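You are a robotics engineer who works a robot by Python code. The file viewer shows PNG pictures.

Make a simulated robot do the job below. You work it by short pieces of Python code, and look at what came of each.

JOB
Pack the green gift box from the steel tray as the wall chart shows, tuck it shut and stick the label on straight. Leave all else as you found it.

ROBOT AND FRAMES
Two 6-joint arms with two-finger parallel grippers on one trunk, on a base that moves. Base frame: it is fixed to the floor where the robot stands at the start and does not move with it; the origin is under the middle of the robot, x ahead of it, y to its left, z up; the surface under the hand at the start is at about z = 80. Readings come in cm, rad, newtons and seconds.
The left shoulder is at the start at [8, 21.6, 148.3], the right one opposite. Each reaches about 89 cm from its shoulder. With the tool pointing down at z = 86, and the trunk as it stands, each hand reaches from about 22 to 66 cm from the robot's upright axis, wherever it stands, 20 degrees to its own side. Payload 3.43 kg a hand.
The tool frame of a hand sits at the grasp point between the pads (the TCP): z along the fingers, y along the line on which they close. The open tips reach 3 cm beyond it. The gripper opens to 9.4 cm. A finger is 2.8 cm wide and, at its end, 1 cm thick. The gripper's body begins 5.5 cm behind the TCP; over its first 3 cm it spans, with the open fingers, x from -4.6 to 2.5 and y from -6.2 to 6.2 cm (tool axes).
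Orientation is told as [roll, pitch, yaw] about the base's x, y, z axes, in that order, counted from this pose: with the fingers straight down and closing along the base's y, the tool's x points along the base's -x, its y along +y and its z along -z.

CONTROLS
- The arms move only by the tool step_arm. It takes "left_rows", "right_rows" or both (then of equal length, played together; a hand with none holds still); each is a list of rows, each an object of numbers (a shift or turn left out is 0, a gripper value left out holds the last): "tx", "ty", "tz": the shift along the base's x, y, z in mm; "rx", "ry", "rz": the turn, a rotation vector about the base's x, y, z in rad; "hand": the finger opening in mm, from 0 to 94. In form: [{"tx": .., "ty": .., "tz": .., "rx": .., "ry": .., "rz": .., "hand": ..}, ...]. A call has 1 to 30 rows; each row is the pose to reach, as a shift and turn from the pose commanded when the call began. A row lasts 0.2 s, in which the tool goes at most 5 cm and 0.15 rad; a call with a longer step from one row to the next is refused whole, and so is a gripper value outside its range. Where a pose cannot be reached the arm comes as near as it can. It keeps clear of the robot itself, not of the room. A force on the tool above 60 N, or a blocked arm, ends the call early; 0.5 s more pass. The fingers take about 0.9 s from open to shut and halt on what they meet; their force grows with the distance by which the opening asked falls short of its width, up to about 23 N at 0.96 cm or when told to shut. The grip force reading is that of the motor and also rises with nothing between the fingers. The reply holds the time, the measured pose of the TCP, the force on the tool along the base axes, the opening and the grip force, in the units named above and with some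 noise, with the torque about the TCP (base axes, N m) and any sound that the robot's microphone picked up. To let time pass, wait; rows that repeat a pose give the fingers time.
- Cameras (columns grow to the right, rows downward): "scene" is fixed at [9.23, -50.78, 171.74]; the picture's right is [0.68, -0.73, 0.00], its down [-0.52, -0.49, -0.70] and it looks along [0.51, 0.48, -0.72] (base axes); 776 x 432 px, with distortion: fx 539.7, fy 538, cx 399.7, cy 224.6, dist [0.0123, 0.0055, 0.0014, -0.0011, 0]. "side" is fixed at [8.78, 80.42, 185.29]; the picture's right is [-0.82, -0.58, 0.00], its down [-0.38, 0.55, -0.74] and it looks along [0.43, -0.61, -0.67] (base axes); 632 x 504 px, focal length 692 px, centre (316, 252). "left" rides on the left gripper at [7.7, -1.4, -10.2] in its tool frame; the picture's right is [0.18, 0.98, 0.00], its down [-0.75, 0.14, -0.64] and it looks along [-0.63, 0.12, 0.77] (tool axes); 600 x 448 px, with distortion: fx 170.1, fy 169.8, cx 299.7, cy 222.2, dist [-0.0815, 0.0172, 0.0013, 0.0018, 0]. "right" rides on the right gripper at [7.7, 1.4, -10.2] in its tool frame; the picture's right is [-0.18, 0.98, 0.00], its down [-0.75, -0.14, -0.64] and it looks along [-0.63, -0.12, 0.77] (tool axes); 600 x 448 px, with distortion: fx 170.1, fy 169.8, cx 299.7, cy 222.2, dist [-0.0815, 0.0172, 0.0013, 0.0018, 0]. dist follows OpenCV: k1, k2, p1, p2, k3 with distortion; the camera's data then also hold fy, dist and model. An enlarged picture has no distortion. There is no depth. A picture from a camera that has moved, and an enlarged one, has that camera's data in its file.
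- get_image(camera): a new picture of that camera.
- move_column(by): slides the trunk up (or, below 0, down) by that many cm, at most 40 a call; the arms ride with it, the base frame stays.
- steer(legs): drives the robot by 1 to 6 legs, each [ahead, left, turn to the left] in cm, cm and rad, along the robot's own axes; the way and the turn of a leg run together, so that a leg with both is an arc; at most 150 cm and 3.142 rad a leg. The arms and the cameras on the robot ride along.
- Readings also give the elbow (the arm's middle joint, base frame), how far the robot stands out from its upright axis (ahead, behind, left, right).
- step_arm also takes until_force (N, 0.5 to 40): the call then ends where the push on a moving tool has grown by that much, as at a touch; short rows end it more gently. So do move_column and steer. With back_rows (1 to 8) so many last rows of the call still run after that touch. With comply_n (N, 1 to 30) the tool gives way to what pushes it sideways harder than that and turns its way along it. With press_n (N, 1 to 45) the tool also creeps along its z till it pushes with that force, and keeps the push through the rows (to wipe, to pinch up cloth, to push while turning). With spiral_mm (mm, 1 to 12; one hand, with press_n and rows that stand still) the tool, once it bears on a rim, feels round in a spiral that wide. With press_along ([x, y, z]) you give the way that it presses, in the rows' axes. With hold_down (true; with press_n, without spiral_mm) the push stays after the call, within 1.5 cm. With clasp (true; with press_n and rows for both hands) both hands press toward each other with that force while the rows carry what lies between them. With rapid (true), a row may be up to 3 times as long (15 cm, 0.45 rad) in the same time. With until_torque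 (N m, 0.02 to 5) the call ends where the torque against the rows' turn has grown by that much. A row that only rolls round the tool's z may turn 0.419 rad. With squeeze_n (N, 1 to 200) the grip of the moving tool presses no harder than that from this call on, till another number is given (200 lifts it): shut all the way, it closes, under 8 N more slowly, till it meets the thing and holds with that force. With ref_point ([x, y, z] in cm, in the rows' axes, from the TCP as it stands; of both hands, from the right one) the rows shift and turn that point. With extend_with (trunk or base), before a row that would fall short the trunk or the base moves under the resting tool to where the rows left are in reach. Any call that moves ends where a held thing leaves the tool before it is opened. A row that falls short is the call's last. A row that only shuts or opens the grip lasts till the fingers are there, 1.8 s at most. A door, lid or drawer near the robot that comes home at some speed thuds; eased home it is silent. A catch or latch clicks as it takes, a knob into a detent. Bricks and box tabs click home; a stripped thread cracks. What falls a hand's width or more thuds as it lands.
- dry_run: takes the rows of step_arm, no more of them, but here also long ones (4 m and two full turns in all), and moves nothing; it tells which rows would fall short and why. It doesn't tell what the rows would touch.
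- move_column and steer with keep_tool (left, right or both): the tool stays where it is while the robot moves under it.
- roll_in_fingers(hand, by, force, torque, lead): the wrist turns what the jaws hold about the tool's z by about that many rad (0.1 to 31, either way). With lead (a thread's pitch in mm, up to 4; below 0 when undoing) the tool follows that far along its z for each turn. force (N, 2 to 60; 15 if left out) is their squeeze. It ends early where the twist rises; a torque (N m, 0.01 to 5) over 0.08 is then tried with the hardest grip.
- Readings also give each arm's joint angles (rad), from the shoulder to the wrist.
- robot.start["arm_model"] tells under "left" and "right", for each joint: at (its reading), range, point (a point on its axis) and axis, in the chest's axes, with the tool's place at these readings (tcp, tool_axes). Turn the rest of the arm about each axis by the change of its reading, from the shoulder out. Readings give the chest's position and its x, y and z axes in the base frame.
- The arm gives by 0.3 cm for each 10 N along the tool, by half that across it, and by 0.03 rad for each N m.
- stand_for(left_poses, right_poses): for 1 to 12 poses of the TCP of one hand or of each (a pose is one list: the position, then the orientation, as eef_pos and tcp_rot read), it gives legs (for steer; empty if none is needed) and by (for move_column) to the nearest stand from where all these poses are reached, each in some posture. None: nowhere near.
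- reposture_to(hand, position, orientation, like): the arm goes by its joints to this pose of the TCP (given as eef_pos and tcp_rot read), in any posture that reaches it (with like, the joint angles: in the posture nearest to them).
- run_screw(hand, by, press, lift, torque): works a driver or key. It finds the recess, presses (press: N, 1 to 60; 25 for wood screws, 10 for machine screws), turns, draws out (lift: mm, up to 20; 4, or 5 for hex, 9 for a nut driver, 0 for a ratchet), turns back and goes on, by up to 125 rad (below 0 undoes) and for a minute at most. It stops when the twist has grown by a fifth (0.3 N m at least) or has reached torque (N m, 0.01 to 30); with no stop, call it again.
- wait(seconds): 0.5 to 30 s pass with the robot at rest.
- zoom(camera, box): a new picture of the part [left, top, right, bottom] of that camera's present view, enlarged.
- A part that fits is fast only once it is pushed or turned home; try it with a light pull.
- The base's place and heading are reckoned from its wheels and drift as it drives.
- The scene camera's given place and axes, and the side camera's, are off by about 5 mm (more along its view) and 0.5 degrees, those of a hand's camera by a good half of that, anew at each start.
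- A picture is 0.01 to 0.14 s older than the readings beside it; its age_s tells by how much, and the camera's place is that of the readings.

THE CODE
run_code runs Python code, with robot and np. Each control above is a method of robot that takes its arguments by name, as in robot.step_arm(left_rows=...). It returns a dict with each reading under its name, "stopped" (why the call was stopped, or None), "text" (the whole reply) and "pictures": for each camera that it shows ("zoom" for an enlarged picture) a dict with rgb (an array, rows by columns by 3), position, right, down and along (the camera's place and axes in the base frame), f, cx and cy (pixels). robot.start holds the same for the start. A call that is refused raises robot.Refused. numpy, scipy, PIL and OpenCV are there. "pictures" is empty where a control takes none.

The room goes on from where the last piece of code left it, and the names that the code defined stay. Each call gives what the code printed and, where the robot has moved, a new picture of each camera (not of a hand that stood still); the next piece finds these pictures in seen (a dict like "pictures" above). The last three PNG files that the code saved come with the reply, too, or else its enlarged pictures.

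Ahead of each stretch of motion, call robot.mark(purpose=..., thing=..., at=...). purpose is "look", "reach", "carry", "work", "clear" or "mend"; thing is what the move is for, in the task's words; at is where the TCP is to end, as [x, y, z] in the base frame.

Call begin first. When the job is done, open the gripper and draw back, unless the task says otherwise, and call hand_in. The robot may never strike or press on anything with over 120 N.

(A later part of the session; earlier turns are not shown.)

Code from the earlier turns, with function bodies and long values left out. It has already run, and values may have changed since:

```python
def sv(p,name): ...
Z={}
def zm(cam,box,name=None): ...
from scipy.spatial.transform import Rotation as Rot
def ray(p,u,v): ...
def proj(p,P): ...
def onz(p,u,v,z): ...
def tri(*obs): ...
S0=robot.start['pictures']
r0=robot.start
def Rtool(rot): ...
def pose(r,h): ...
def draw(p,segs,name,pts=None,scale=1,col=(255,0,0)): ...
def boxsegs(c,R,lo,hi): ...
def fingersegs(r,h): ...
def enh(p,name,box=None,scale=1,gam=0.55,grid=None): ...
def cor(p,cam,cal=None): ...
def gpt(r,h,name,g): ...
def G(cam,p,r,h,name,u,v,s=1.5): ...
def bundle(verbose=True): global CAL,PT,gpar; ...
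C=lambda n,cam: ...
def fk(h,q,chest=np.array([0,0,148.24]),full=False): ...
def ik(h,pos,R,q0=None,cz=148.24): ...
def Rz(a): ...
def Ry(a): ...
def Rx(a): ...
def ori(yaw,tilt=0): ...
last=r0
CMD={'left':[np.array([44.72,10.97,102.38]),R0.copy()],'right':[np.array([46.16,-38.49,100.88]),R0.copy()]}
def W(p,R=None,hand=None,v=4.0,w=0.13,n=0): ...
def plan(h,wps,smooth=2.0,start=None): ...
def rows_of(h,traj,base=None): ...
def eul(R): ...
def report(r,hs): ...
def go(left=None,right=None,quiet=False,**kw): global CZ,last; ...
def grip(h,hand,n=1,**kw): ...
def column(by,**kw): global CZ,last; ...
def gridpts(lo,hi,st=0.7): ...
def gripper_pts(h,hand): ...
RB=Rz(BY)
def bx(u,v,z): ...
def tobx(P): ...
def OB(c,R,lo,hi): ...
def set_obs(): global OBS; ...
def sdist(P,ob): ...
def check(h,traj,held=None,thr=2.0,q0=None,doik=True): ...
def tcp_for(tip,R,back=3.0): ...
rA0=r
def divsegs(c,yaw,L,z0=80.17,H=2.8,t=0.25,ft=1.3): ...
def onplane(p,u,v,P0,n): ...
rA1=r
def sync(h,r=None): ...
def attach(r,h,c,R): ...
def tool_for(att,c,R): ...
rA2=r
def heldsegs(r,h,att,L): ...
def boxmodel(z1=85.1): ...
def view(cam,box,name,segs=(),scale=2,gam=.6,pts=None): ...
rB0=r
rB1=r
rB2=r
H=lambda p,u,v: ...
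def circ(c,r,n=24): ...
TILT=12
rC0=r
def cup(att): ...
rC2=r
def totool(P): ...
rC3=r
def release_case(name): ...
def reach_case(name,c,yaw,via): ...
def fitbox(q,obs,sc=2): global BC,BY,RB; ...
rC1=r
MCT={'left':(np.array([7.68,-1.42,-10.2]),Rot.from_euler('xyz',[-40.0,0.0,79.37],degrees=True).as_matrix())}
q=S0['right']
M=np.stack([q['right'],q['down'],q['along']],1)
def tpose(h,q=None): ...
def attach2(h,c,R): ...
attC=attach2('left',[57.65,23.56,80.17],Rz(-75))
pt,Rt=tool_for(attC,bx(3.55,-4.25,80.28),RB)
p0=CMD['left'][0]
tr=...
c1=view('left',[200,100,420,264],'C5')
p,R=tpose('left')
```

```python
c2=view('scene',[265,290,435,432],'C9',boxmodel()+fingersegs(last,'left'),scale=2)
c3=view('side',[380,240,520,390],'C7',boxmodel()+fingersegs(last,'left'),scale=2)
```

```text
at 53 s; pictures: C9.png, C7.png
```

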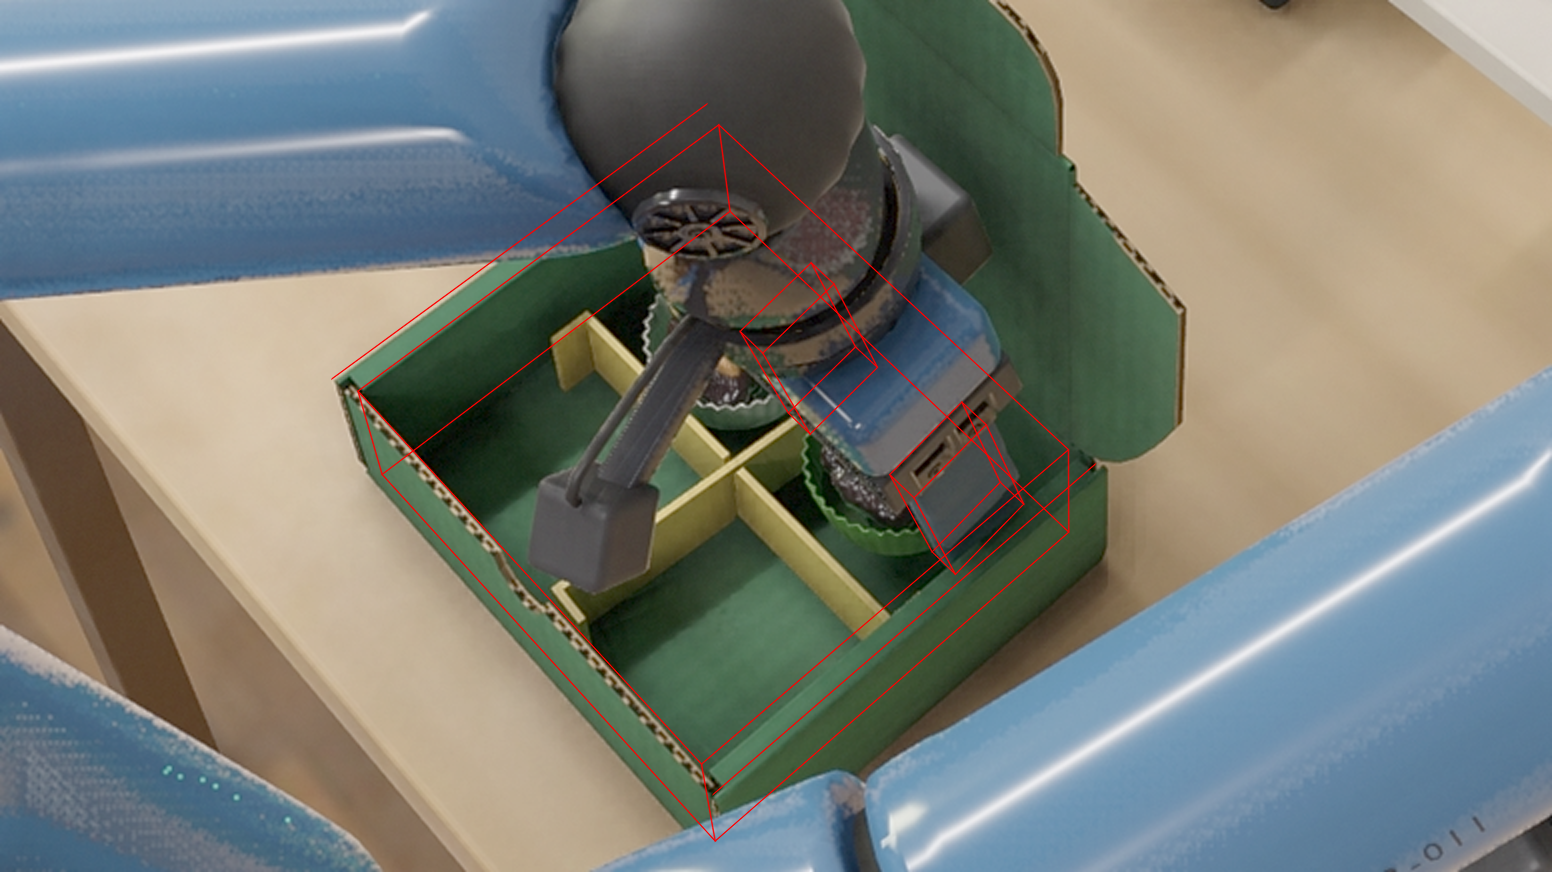

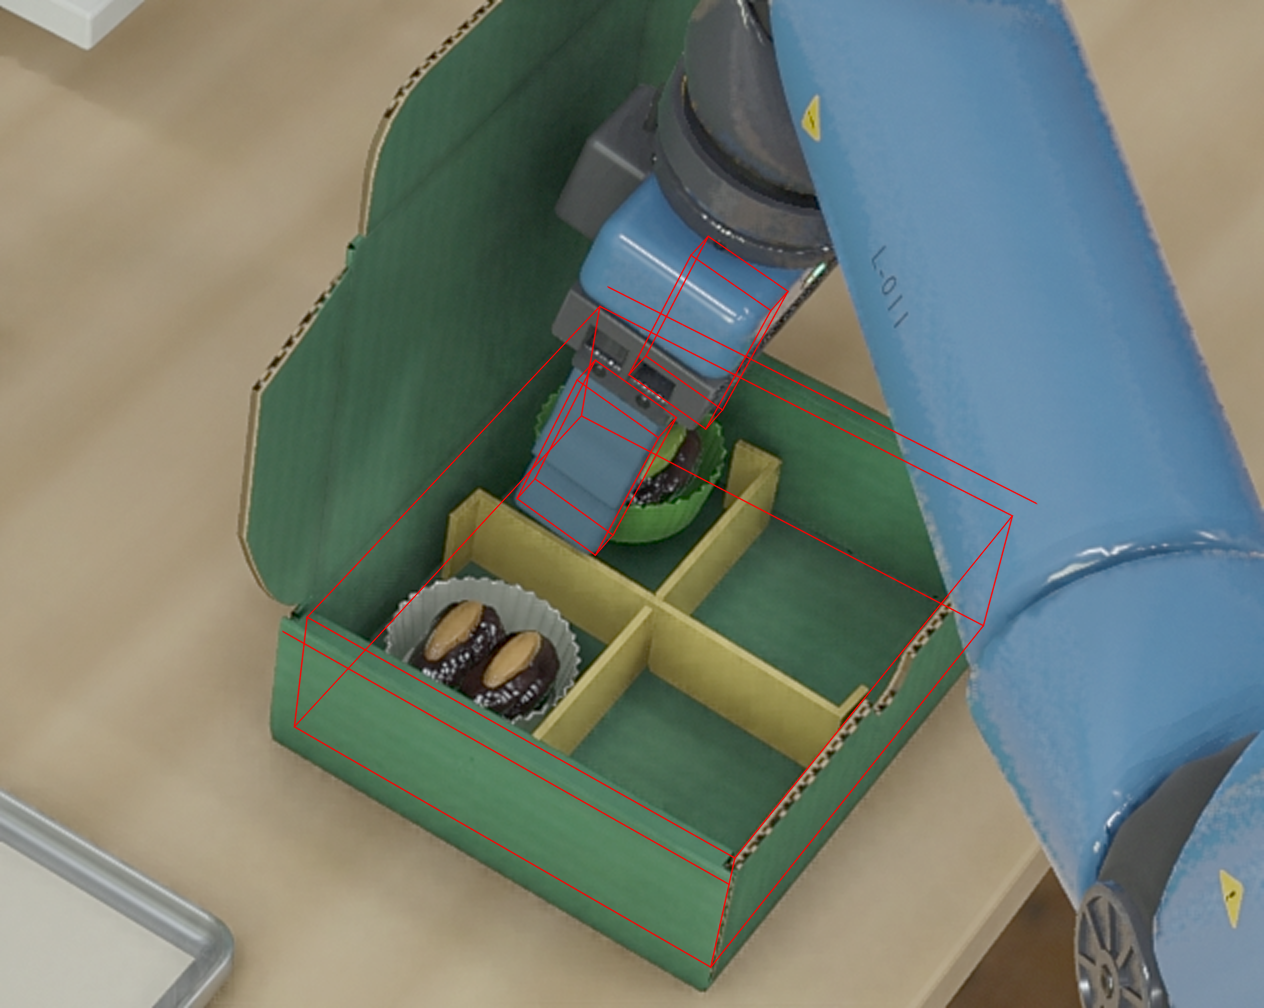

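```python
fitbox(c2,dict(FLo=(337,387),FRo=(719,799),BRo=(1108,472)))
for n,o in dict(top_py=[H(c3,592,135),H(c2,897,135)],top_my=[H(c3,643,85),H(c2,965,192)]).items():
    X,e=tri(*o); print(n,totool(X),tobx(X),e)
X=onplane(*H(c3,556,208),p+R@[0,1.75,0],R[:,1]); print(totool(X),tobx(X))
X=onplane(*H(c2,992,250),p+R@[0,-1.75,0],R[:,1]); print(totool(X),tobx(X))
c4=view('scene',[300,240,430,380],'C10',scale=1); c5=view('side',[380,210,520,345],'C11',scale=1)
```

```text
box [39.76 -8.65 80.  ] -3.503250751864708 res [0.15 0.22 0.07]
top_py [-4.53  1.52 -9.37] [ 5.58 -2.29 96.74] [0.03 0.03]
top_my [-4.53 -1.16 -9.38] [ 5.58 -4.97 96.77] [0.03 0.03]
[-4.53  1.75 -6.26] [ 6.25 -2.08 93.71]
[-4.38 -1.75 -6.85] [ 5.98 -5.58 94.28]
at 53 s; pictures: C10.png, C11.png
```

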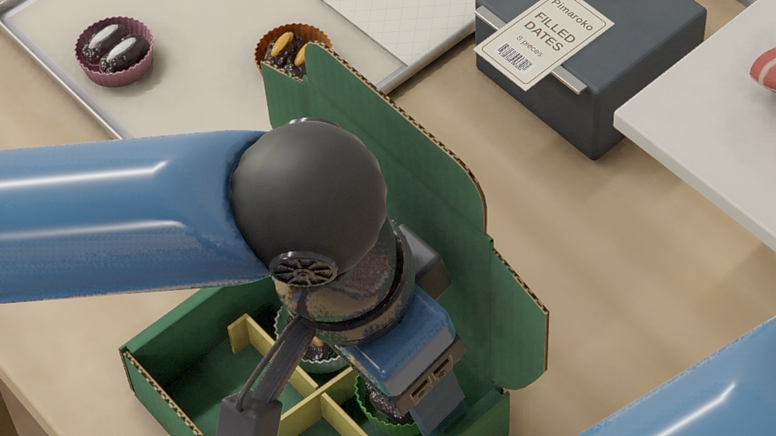

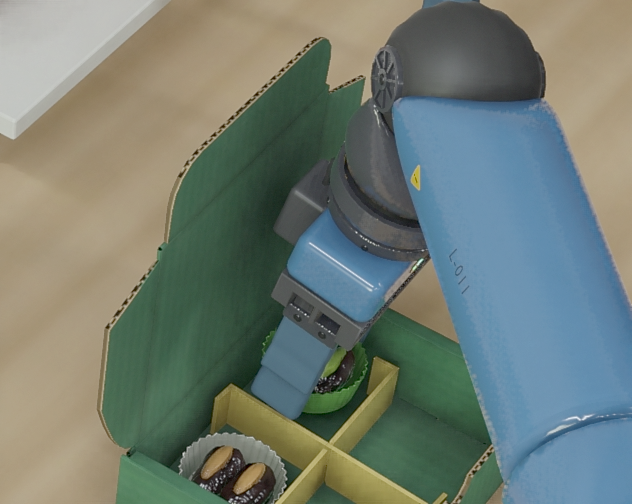

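```python
p0=CMD['left'][0]; ey=RB[:,1]
tr=plan('left',[W(p0-0.36*ey+[0,0,-0.15],v=0.25),W(p0-0.36*ey+[-0.05,0,-0.95],v=0.4),W(p0+0.1*ey+[-0.1,0,-1.1],v=0.25),W(p0+0.12*ey+[-0.1,0,-2.3],v=0.45)],smooth=1)
r=go(left=tr+tr[-1:],until_force=3)
p,R=tpose('left'); print('case',tobx(p+R@attC[0]))
c1=view('left',[200,100,420,264],'C8',scale=1)
c3=view('side',[380,240,520,390],'C7',boxmodel(),scale=2)
```

```text
left pos [ 42.57 -13.04  85.79] rpy [ -0.69 -12.38  -3.09] err [0. 0. 0.] [0. 0. 0.] open 5.41 grip 4.9 F [0.3, 0.3, 0.4] q [-0.84  0.28  0.    1.42 -0.14 -1.54  0.78]
t 54.9 chest [0.16, -0.05, 139.28] stopped stopped in row 7 (left hand): the force on the tool changed by as much as was asked; the commanded pose now lies on the row's line, as far along as the tool got []
case [ 3.46 -4.2  81.78]
at 55 s; pictures: scene, left, side, C8.png, C7.png
```

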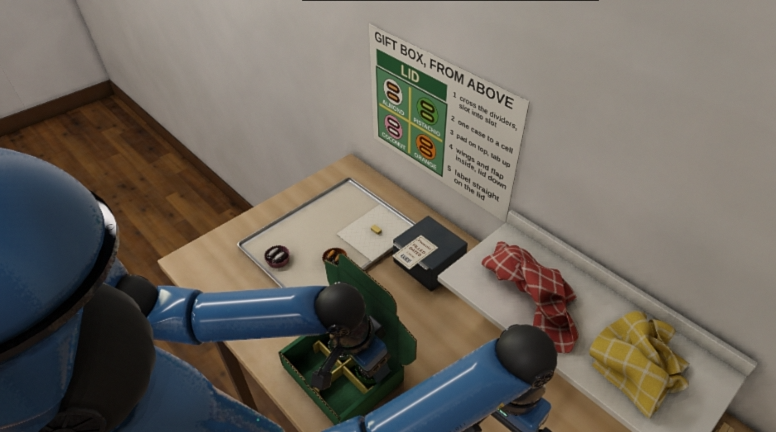

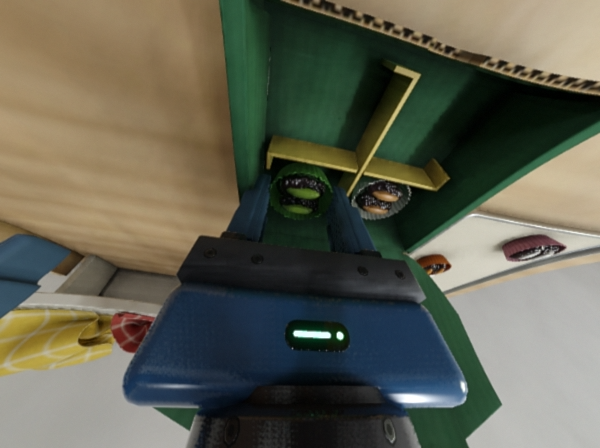

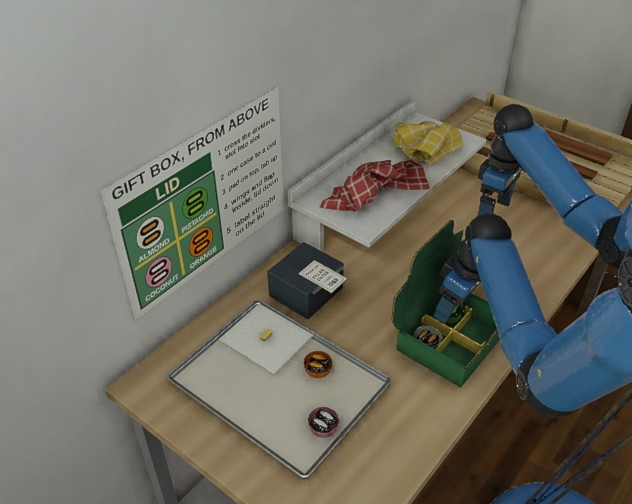

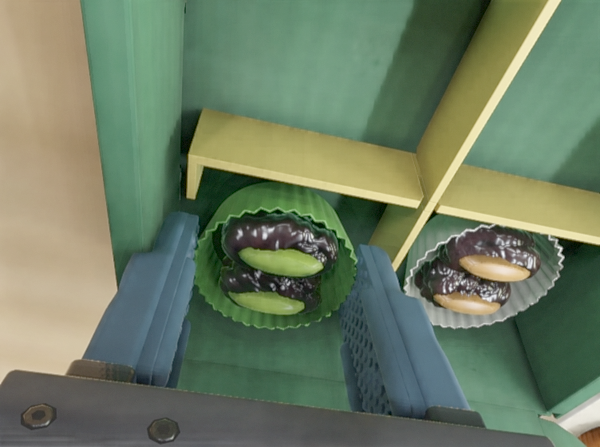

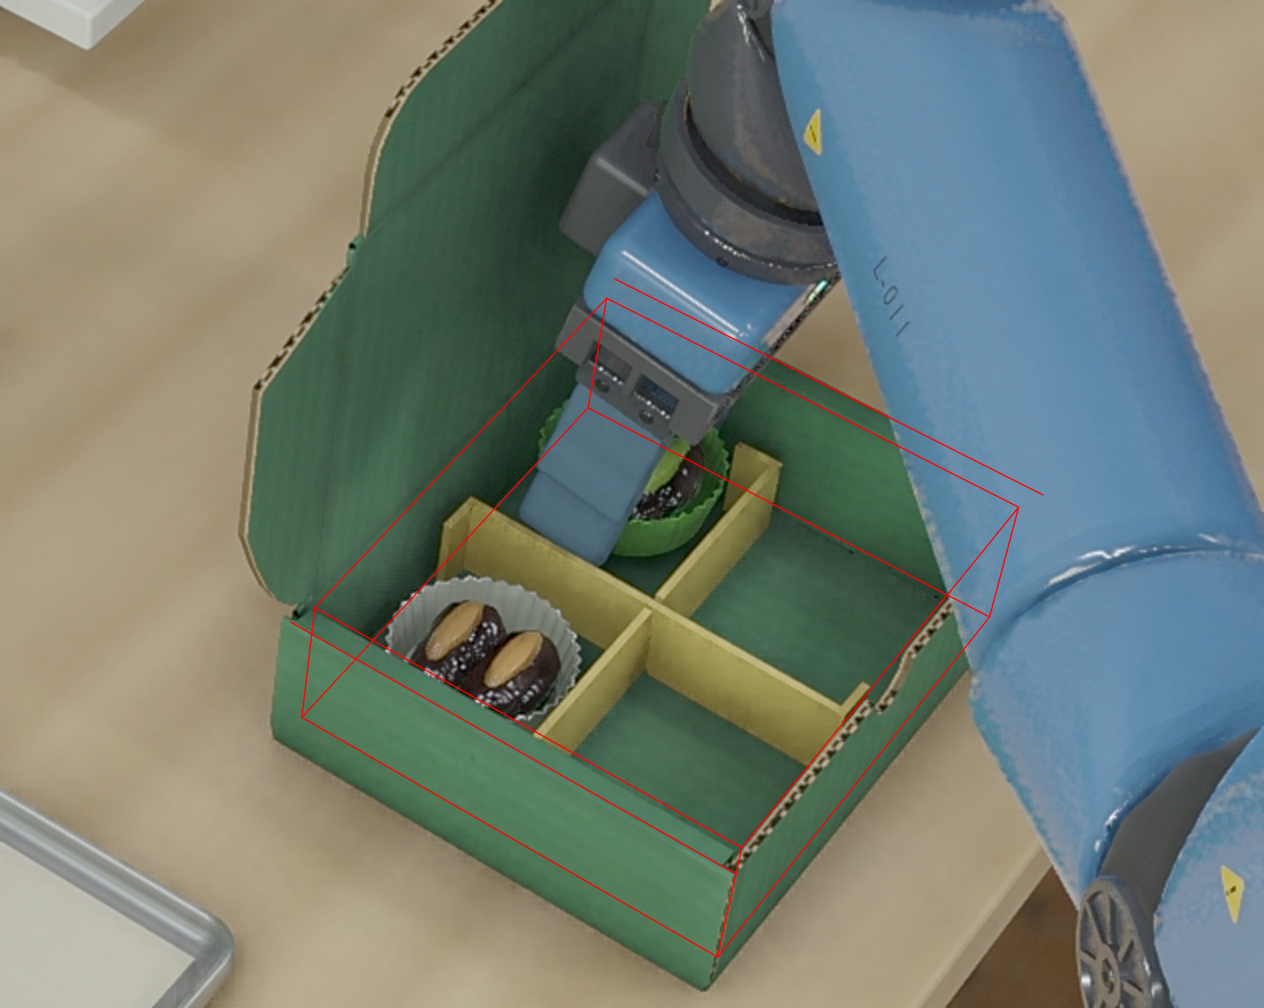

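```python
p0=CMD['left'][0]
tr=plan('left',[W(p0+0.42*ey+[0,0,0.05],v=0.25),W(p0+0.42*ey+[0,0,-1.45],v=0.4)],smooth=1)
r=go(left=tr+tr[-1:],until_force=4)
p,R=tpose('left'); print('case',tobx(p+R@attC[0]))
c1=view('left',[200,100,420,264],'C8',scale=1)
c3=view('side',[380,240,520,390],'C7',scale=2)
```

```text
left pos [ 42.67 -12.43  84.32] rpy [ -0.57 -12.38  -3.09] err [ 0.07  0.19 -0.02] [ 0.11 -0.01  0.02] open 5.41 grip 4.6 F [0.0, 0.9, -0.4] q [-0.84  0.27  0.    1.39 -0.14 -1.5   0.78]
t 56.7 chest [0.15, -0.03, 139.28] stopped None []
case [ 3.46 -3.62 80.36]
at 57 s; pictures: scene, left, side, C8.png, C7.png
```

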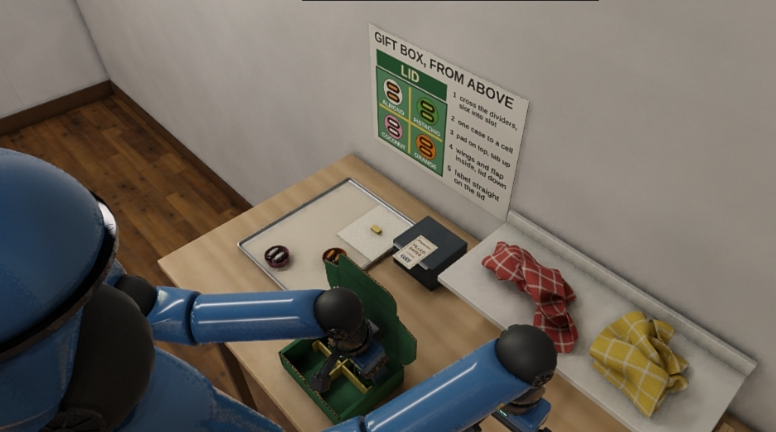

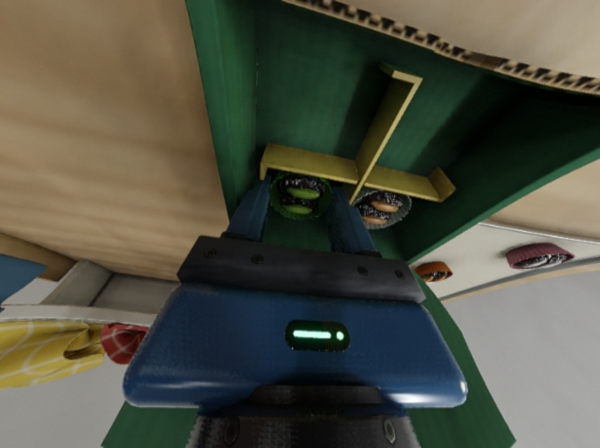

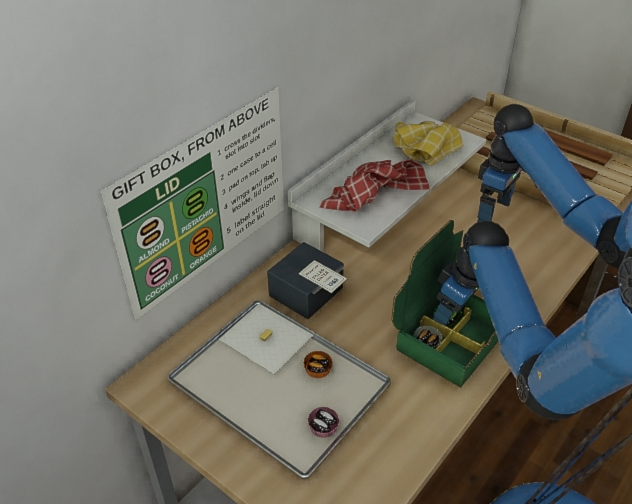

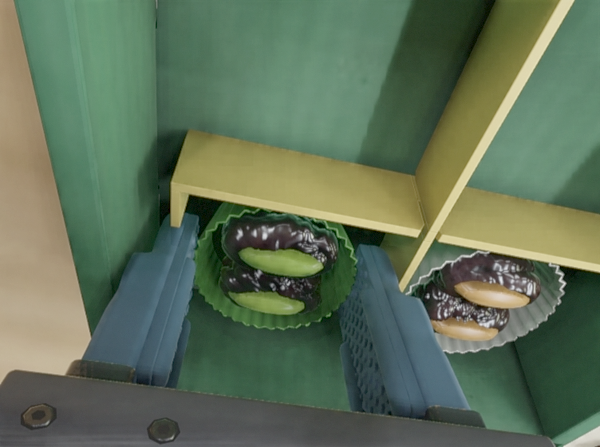

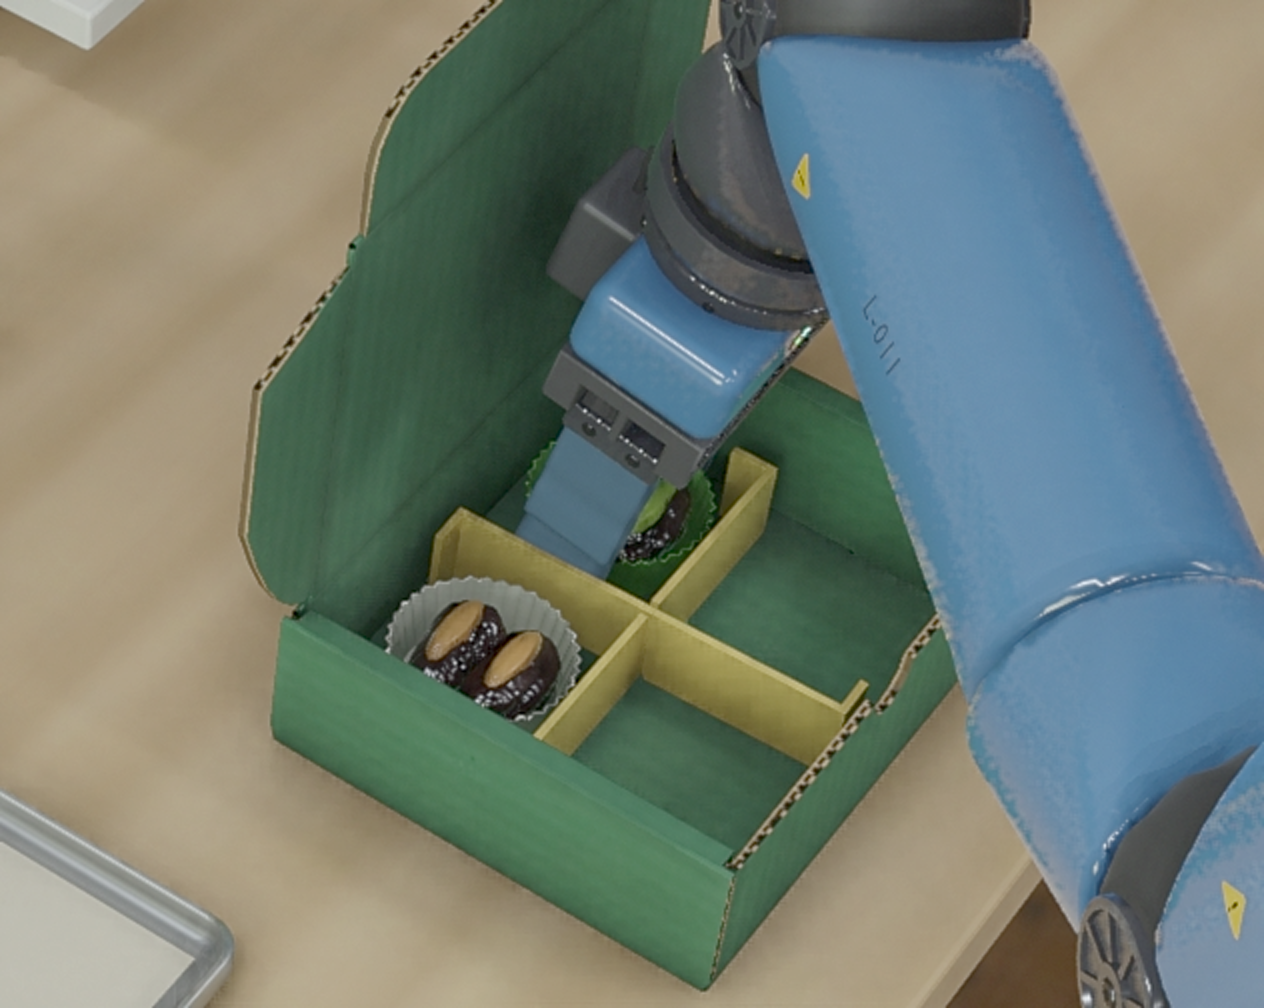

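```python
cC=C('C1','left')
print('floor edge',onz(*H(cC,700,305),80.17),onz(*H(cC,1100,343),80.17))
print('rim',tri(H(cC,190,218),(C('tray_side','side'),599,236))[0],[onz(*H(cC,900,283),z) for z in(81,81.3)])
cc_=[49.25,22.42,82.0]
print(onz(*H(cC,995,527),82.0),onz(*H(cC,498,752),82.0))
```

```text
floor edge [45.78 16.17 80.17] [46.15 23.57 80.17]
rim [44.75  7.23 80.03] [array([44.88, 19.28, 81.  ]), array([44.75, 19.17, 81.3 ])]
[48.97 22.35 82.  ] [57.18 12.45 82.  ]
at 57 s; pictures: none, as the robot has not moved
```

```python
robot.mark(purpose='clear',thing='pistachio case',at=list(map(float,CMD['left'][0]+[0,0,6])))
r=go(left=[(CMD['left'][0]-0.1*ey,CMD['left'][1],57.5)])
TILT=6
cc_=np.array([49.2,22.42,82.0]); Rc=ori(-88,TILT); pc=tcp_for(cc_+[0.05,0,-0.65],Rc)
robot.mark(purpose='reach',thing='coconut case',at=list(map(float,pc)))
p0=CMD['left'][0]
tr=plan('left',[W(p0+[0,0,2.2],v=1.5),W(p0+[-0.8,0,6.0],v=3),W([39.5,4,90.4],ori(-25,10),60),W([41.5,14,90.2],ori(-55,8)),W(pc+[0,0,4.5],Rc,64),W(pc+[0,0,1.3],Rc,64,v=1.8)])
check('left',tr)
r=go(left=tr)
c1=view('left',[200,100,420,264],'C3',circ(cc_,2.77),scale=2)
c2=view('scene',[265,290,435,432],'C9',boxmodel(),scale=2)
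```

```text
left pos [ 42.5  -12.52  84.38] rpy [ -0.57 -12.38  -3.09] err [-0.09  0.2   0.04] [ 0.11 -0.01  0.02] open 5.78 grip 0.1 F [-0.3, 0.4, 0.3] q [-0.84  0.27  0.    1.39 -0.14 -1.5   0.78]
t 57.3 chest [0.14, -0.04, 139.28] stopped None []
20 rows; close: {('fing', 'lid'): (np.float64(1.8), 0), ('fing', 'wallR'): (np.float64(-0.13), 0), ('fing', 'table'): (np.float64(1.28), 0), ('body', 'lid'): (np.float64(0.5), 0), ('body', 'wings'): (np.float64(0.5), 0)} ik 0.0 maxdq 0.2 [ 0.08  0.16  0.    1.59  0.11 -1.75 -1.6 ]
left pos [49.1  23.02 85.72] rpy [  0.4   -6.07 -88.18] err [-0.14  0.29  0.09] [-0.06 -0.4  -0.14] open 6.34 grip 0.1 F [1.0, 0.5, 0.2] q [ 0.09  0.15  0.    1.6   0.11 -1.75 -1.6 ]
t 61.8 chest [0.16, -0.02, 139.28] stopped None []
at 62 s; pictures: scene, left, side, C3.png, C9.png
```

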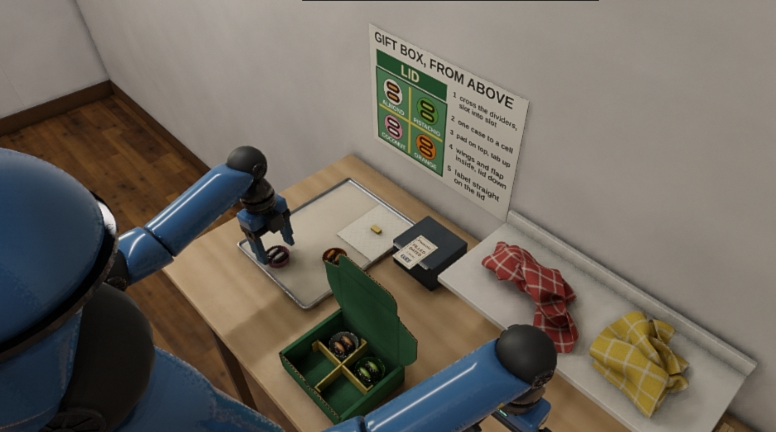

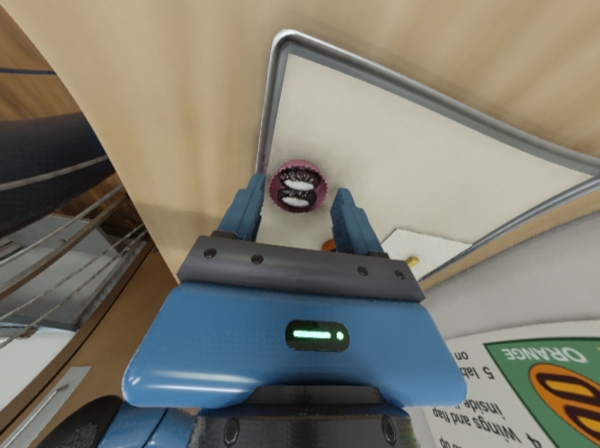

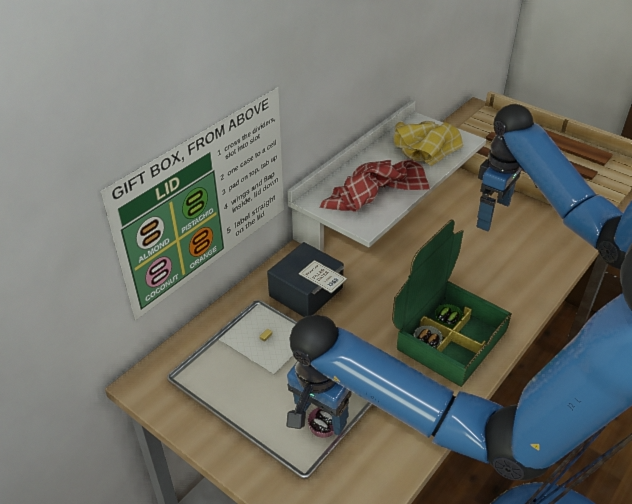

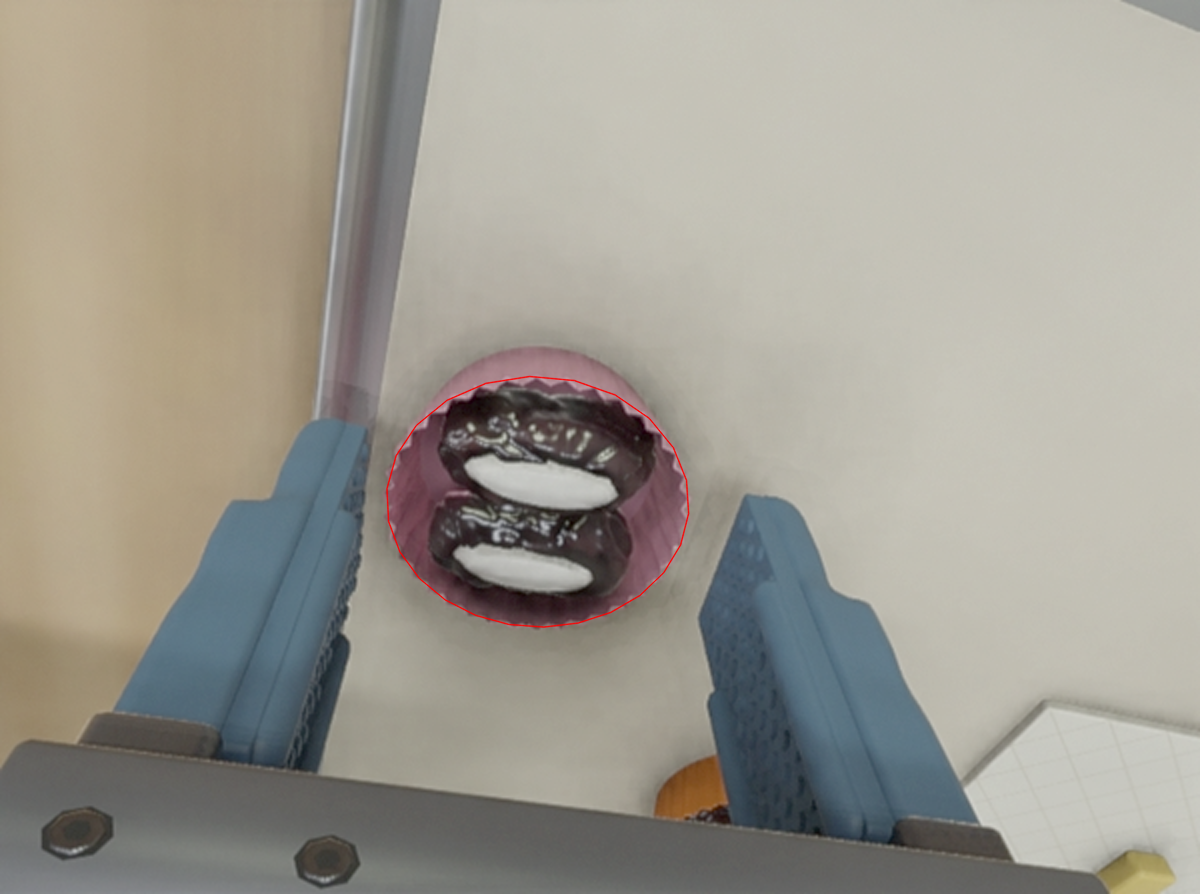

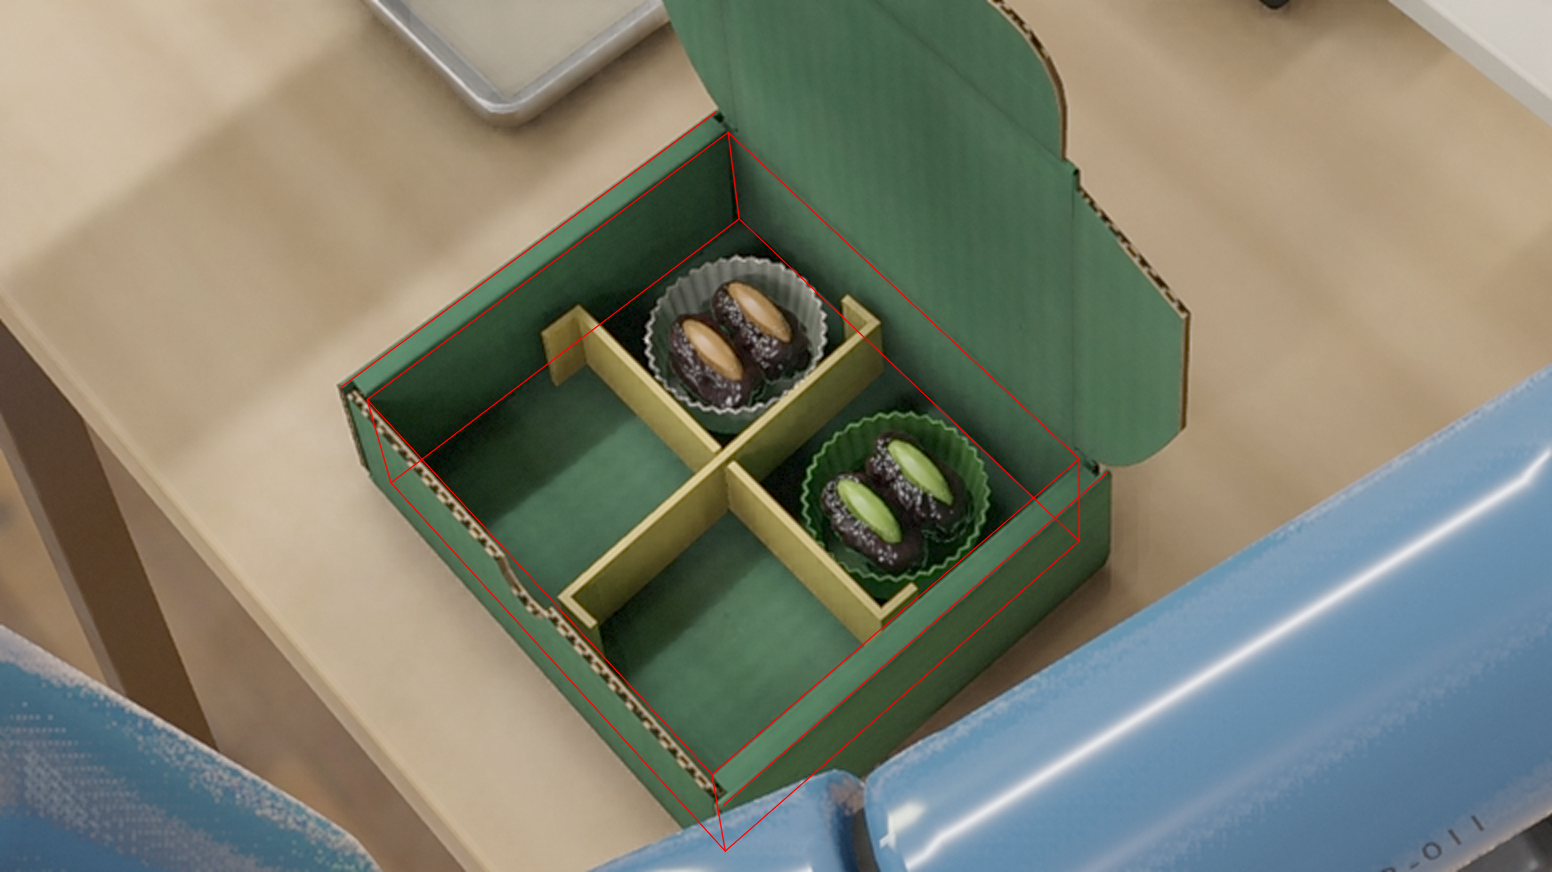

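```python
fitbox(c2,dict(FLo=(338,386),FRo=(721,803),BRo=(1112,474),BLo=(714,115)))
for uv in [(723,456),(578,306),(882,323),(559,598),(881,618)]: print(uv,tobx(onz(*H(c2,*uv),83.05)))
print('almond',tobx(onz(*H(c2,736,334),82.15)),'pist',tobx(onz(*H(c2,896,496),82.15)))
p,R=tpose('left'); print(p-CMD['left'][0])
r=go(left=plan('left',[W(pc+[0.1,-0.15,-0.08],Rc,61,v=1.0)],smooth=1),until_force=4)
r=grip('left',0,squeeze_n=4)
c1=view('left',[220,120,400,254],'C3',circ(cc_,2.77),scale=1)
```

```text
box [39.73 -8.75 80.  ] -3.553135453405702 res [0.03 0.2  0.1  0.15]
(723, 456) [ 0.2   0.38 83.05]
(578, 306) [ 0.27  7.51 83.05]
(882, 323) [ 6.66  0.54 83.05]
(559, 598) [-6.15  0.11 83.05]
(881, 618) [ 0.15 -6.8  83.05]
almond [ 3.48  3.83 82.15] pist [ 3.36 -3.78 82.15]
[0.04 0.34 0.12]
left pos [49.34 22.81 84.4 ] rpy [  0.34  -6.02 -88.06] err [0.   0.23 0.15] [-0.   -0.34 -0.03] open 6.11 grip 0.0 F [-1.0, -0.3, 0.5] q [ 0.08  0.15  0.    1.55  0.11 -1.71 -1.61]
t 63.7 chest [0.15, -0.02, 139.28] stopped None []
left pos [49.39 22.8  84.41] rpy [  0.29  -6.02 -88.06] err [0.05 0.22 0.16] [-0.01 -0.29 -0.03] open 5.36 grip 3.7 F [0.3, 0.2, -0.3] q [ 0.08  0.16  0.    1.55  0.11 -1.71 -1.61]
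t 65.3 chest [0.15, -0.02, 139.28] stopped None []
at 65 s; pictures: scene, left, side, C3.png
```

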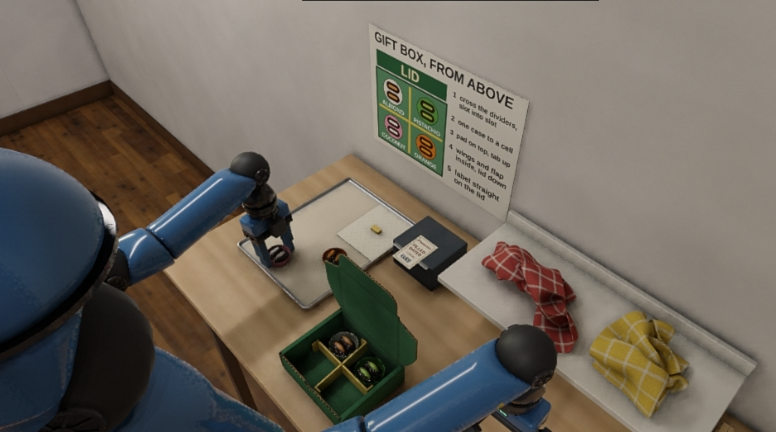

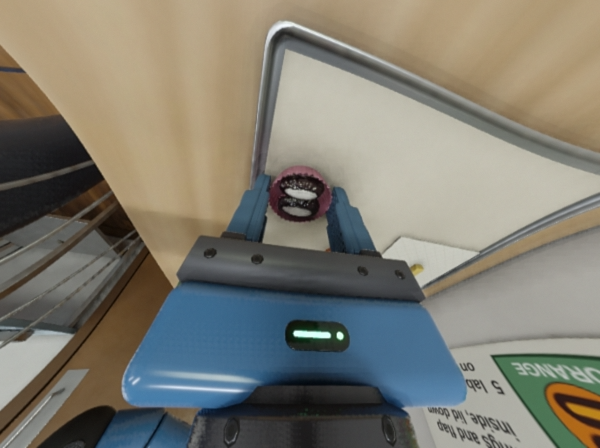

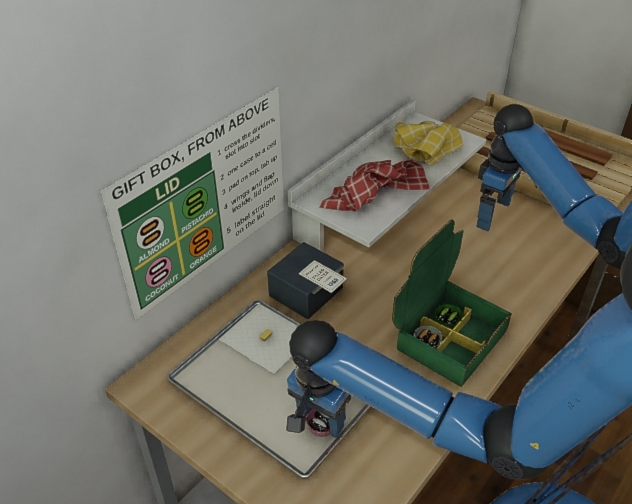

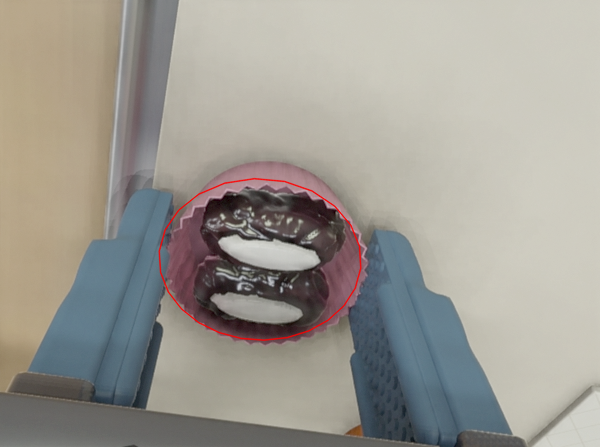

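```python
CMD['left'][0]=CMD['left'][0]+[0.03,0.2,0.12]
attC=attach2('left',[49.35,22.32,80.17],Rz(-88)); print(attC[0]); attC[0][1]=0
pt,Rt=tool_for(attC,bx(-3.05,4.2,80.28),RB); print(pt,eul(Rt))
p0=CMD['left'][0]
tr=plan('left',[W(p0+[-0.5,0,5.0],v=2.5),W([39.5,8,90.4],ori(-28,TILT),v=3.5),W(pt+[0,1,6.0],Rt,v=3.5),W(pt+[0,0,5.3],v=1.2),W(pt+[0,0,4.0],v=1.2)])
check('left',tr,cup(attC))
robot.mark(purpose='carry',thing='coconut case',at=list(map(float,pt)))
r=go(left=tr)
p,R=tpose('left'); print('case',tobx(p+R@attC[0]))
c1=view('left',[200,100,420,264],'C5',boxmodel())
```

```text
[-0.13 -0.03  4.29]
[36.37 -4.35 84.54] [ 0.21 -5.96 -3.61]
18 rows; close: {('fing', 'table'): (np.float64(1.71), 0), ('held', 'table'): (np.float64(0.58), 0), ('held', 'wallL'): (np.float64(0.98), 14), ('held', 'wallF'): (np.float64(1.5), 17)} ik 0.0 maxdq 0.22 [-0.78  0.05  0.    1.82 -0.07 -1.79  0.7 ]
left pos [36.34 -4.35 88.43] rpy [ 0.34 -5.9  -4.01] err [-0.03  0.   -0.11] [ 0.14  0.05 -0.38] open 5.36 grip 4.2 F [-0.3, 0.0, -0.1] q [-0.78  0.04  0.    1.82 -0.07 -1.79  0.69]
t 69.4 chest [0.14, -0.04, 139.28] stopped None []
case [-3.26  4.03 84.28]
at 69 s; pictures: scene, left, side, C5.png
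```

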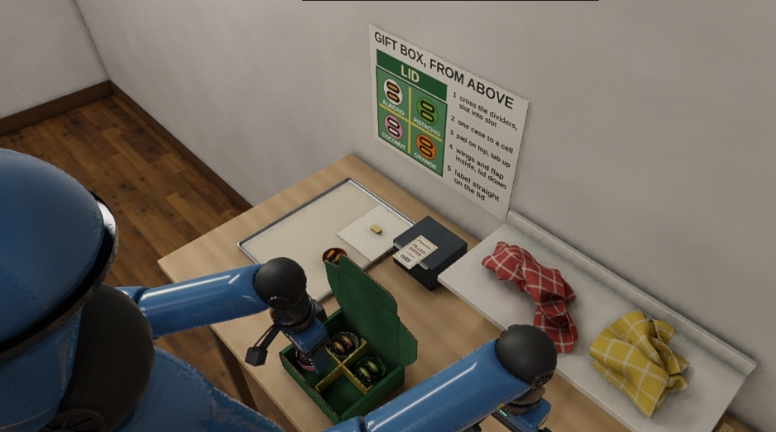

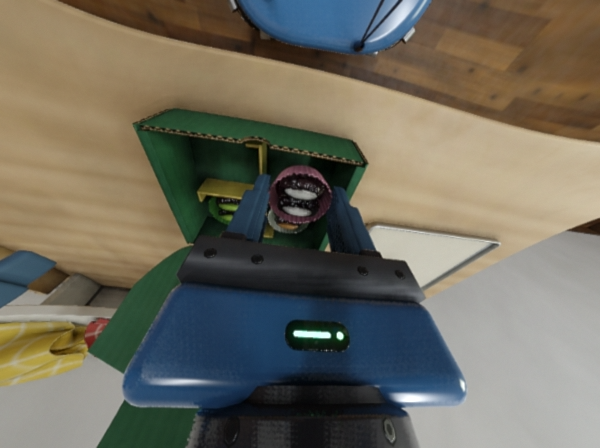

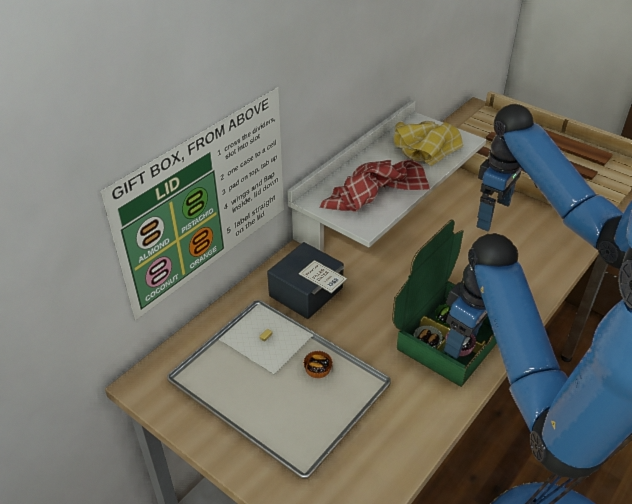

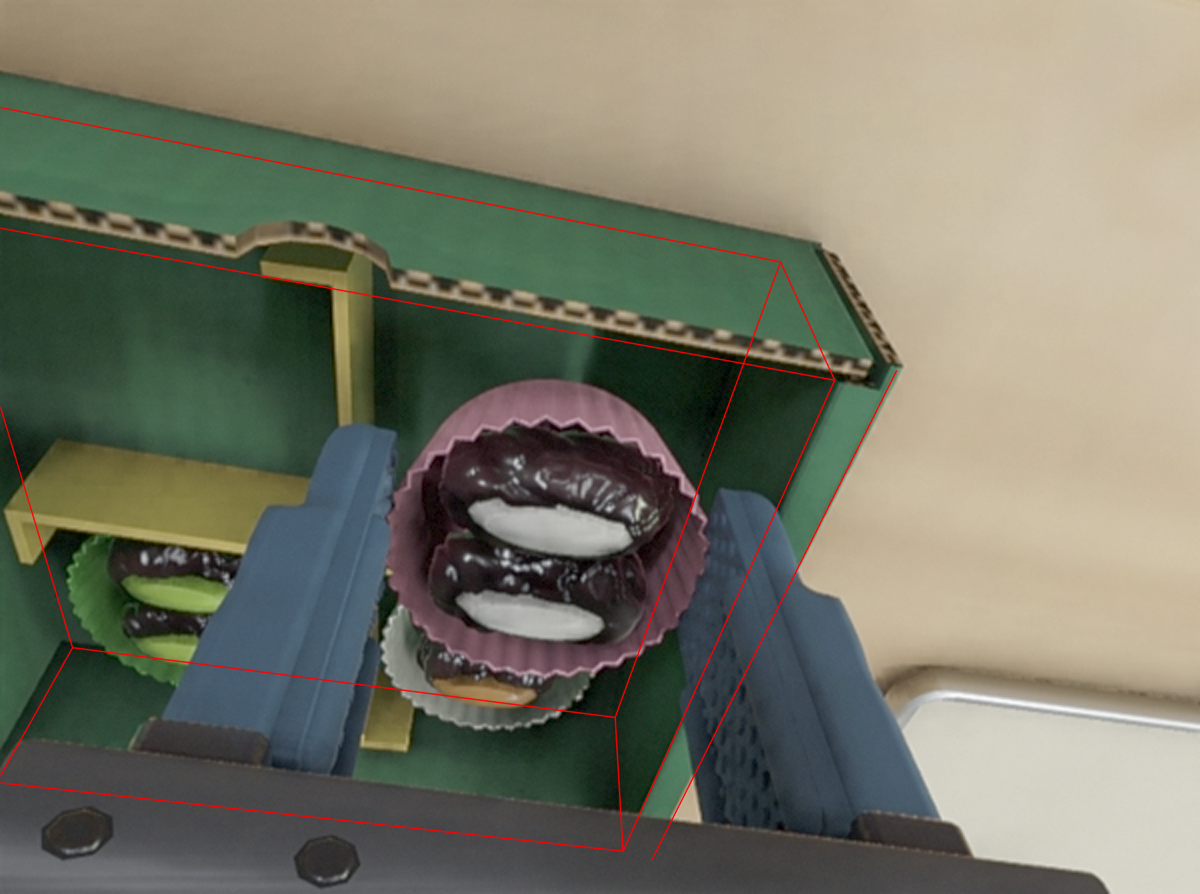

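```python
print('B top +y edge',[tobx(onz(*H(c1,*uv),83.05)) for uv in[(353,420),(347,280)]])
print('wall inner top',[tobx(onz(*H(c1,*uv),85.1)) for uv in[(782,512),(838,388),(640,815)]])
print('front inner top',[tobx(onz(*H(c1,*uv),85.1)) for uv in[(500,307),(800,365)]])
print('A front',[tobx(onz(*H(c1,*uv),83.05)) for uv in[(100,522),(240,541)]])
for a in(1.4,-1.4): print([tobx(p+R@[a,y,zz]) for y,zz in[(-3.62,3),(3.62,3),(4.08,0.1)]])
```

```text
B top +y edge [array([-3.52,  0.24, 83.05]), array([-6.15,  0.08, 83.05])]
wall inner top [array([-4.34,  8.13, 85.1 ]), array([-6.75,  8.12, 85.1 ]), array([ 5.23,  8.04, 85.1 ])]
front inner top [array([-7.05,  2.67, 85.1 ]), array([-7.  ,  7.38, 85.1 ])]
A front [array([-0.12, -4.99, 83.05]), array([-0.16, -2.1 , 83.05])]
[array([-4.95,  0.41, 85.39]), array([-4.88,  7.65, 85.44]), array([-5.16,  8.1 , 88.32])]
[array([-2.16,  0.39, 85.67]), array([-2.09,  7.63, 85.72]), array([-2.38,  8.07, 88.6 ])]
at 69 s; pictures: none, as the robot has not moved
```

```python
p0=CMD['left'][0]; ex,ey=RB[:,0],RB[:,1]
tr=plan('left',[W(p0+0.12*ey+0.12*ex+[0,0,-1.5],v=0.8),W(p0+0.12*ey+0.12*ex+[0,0,-2.8],v=0.5),W(p0-0.2*ey+0.12*ex+[0,0,-3.05],v=0.25),W(p0-0.2*ey+0.12*ex+[0,0,-3.95],v=0.45)],smooth=1)
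r=go(left=tr+tr[-1:],until_force=4)
p,R=tpose('left'); print('case',tobx(p+R@attC[0]))
c1=view('left',[200,100,420,264],'C8',scale=1)
c3=view('side',[380,280,520,390],'C7',boxmodel(),scale=2)
```

```text
left pos [36.42 -4.55 85.69] rpy [ 0.52 -5.73 -3.95] err [0. 0. 0.] [0. 0. 0.] open 5.36 grip 3.9 F [0.4, 0.7, 1.0] q [-0.78  0.04  0.    1.74 -0.07 -1.7   0.7 ]
t 71.6 chest [0.17, -0.04, 139.28] stopped stopped in row 8 (left hand): the force on the tool changed by as much as was asked; the commanded pose now lies on the row's line, as far along as the tool got []
case [-3.19  4.03 81.37]
at 72 s; pictures: scene, left, side, C8.png, C7.png
```

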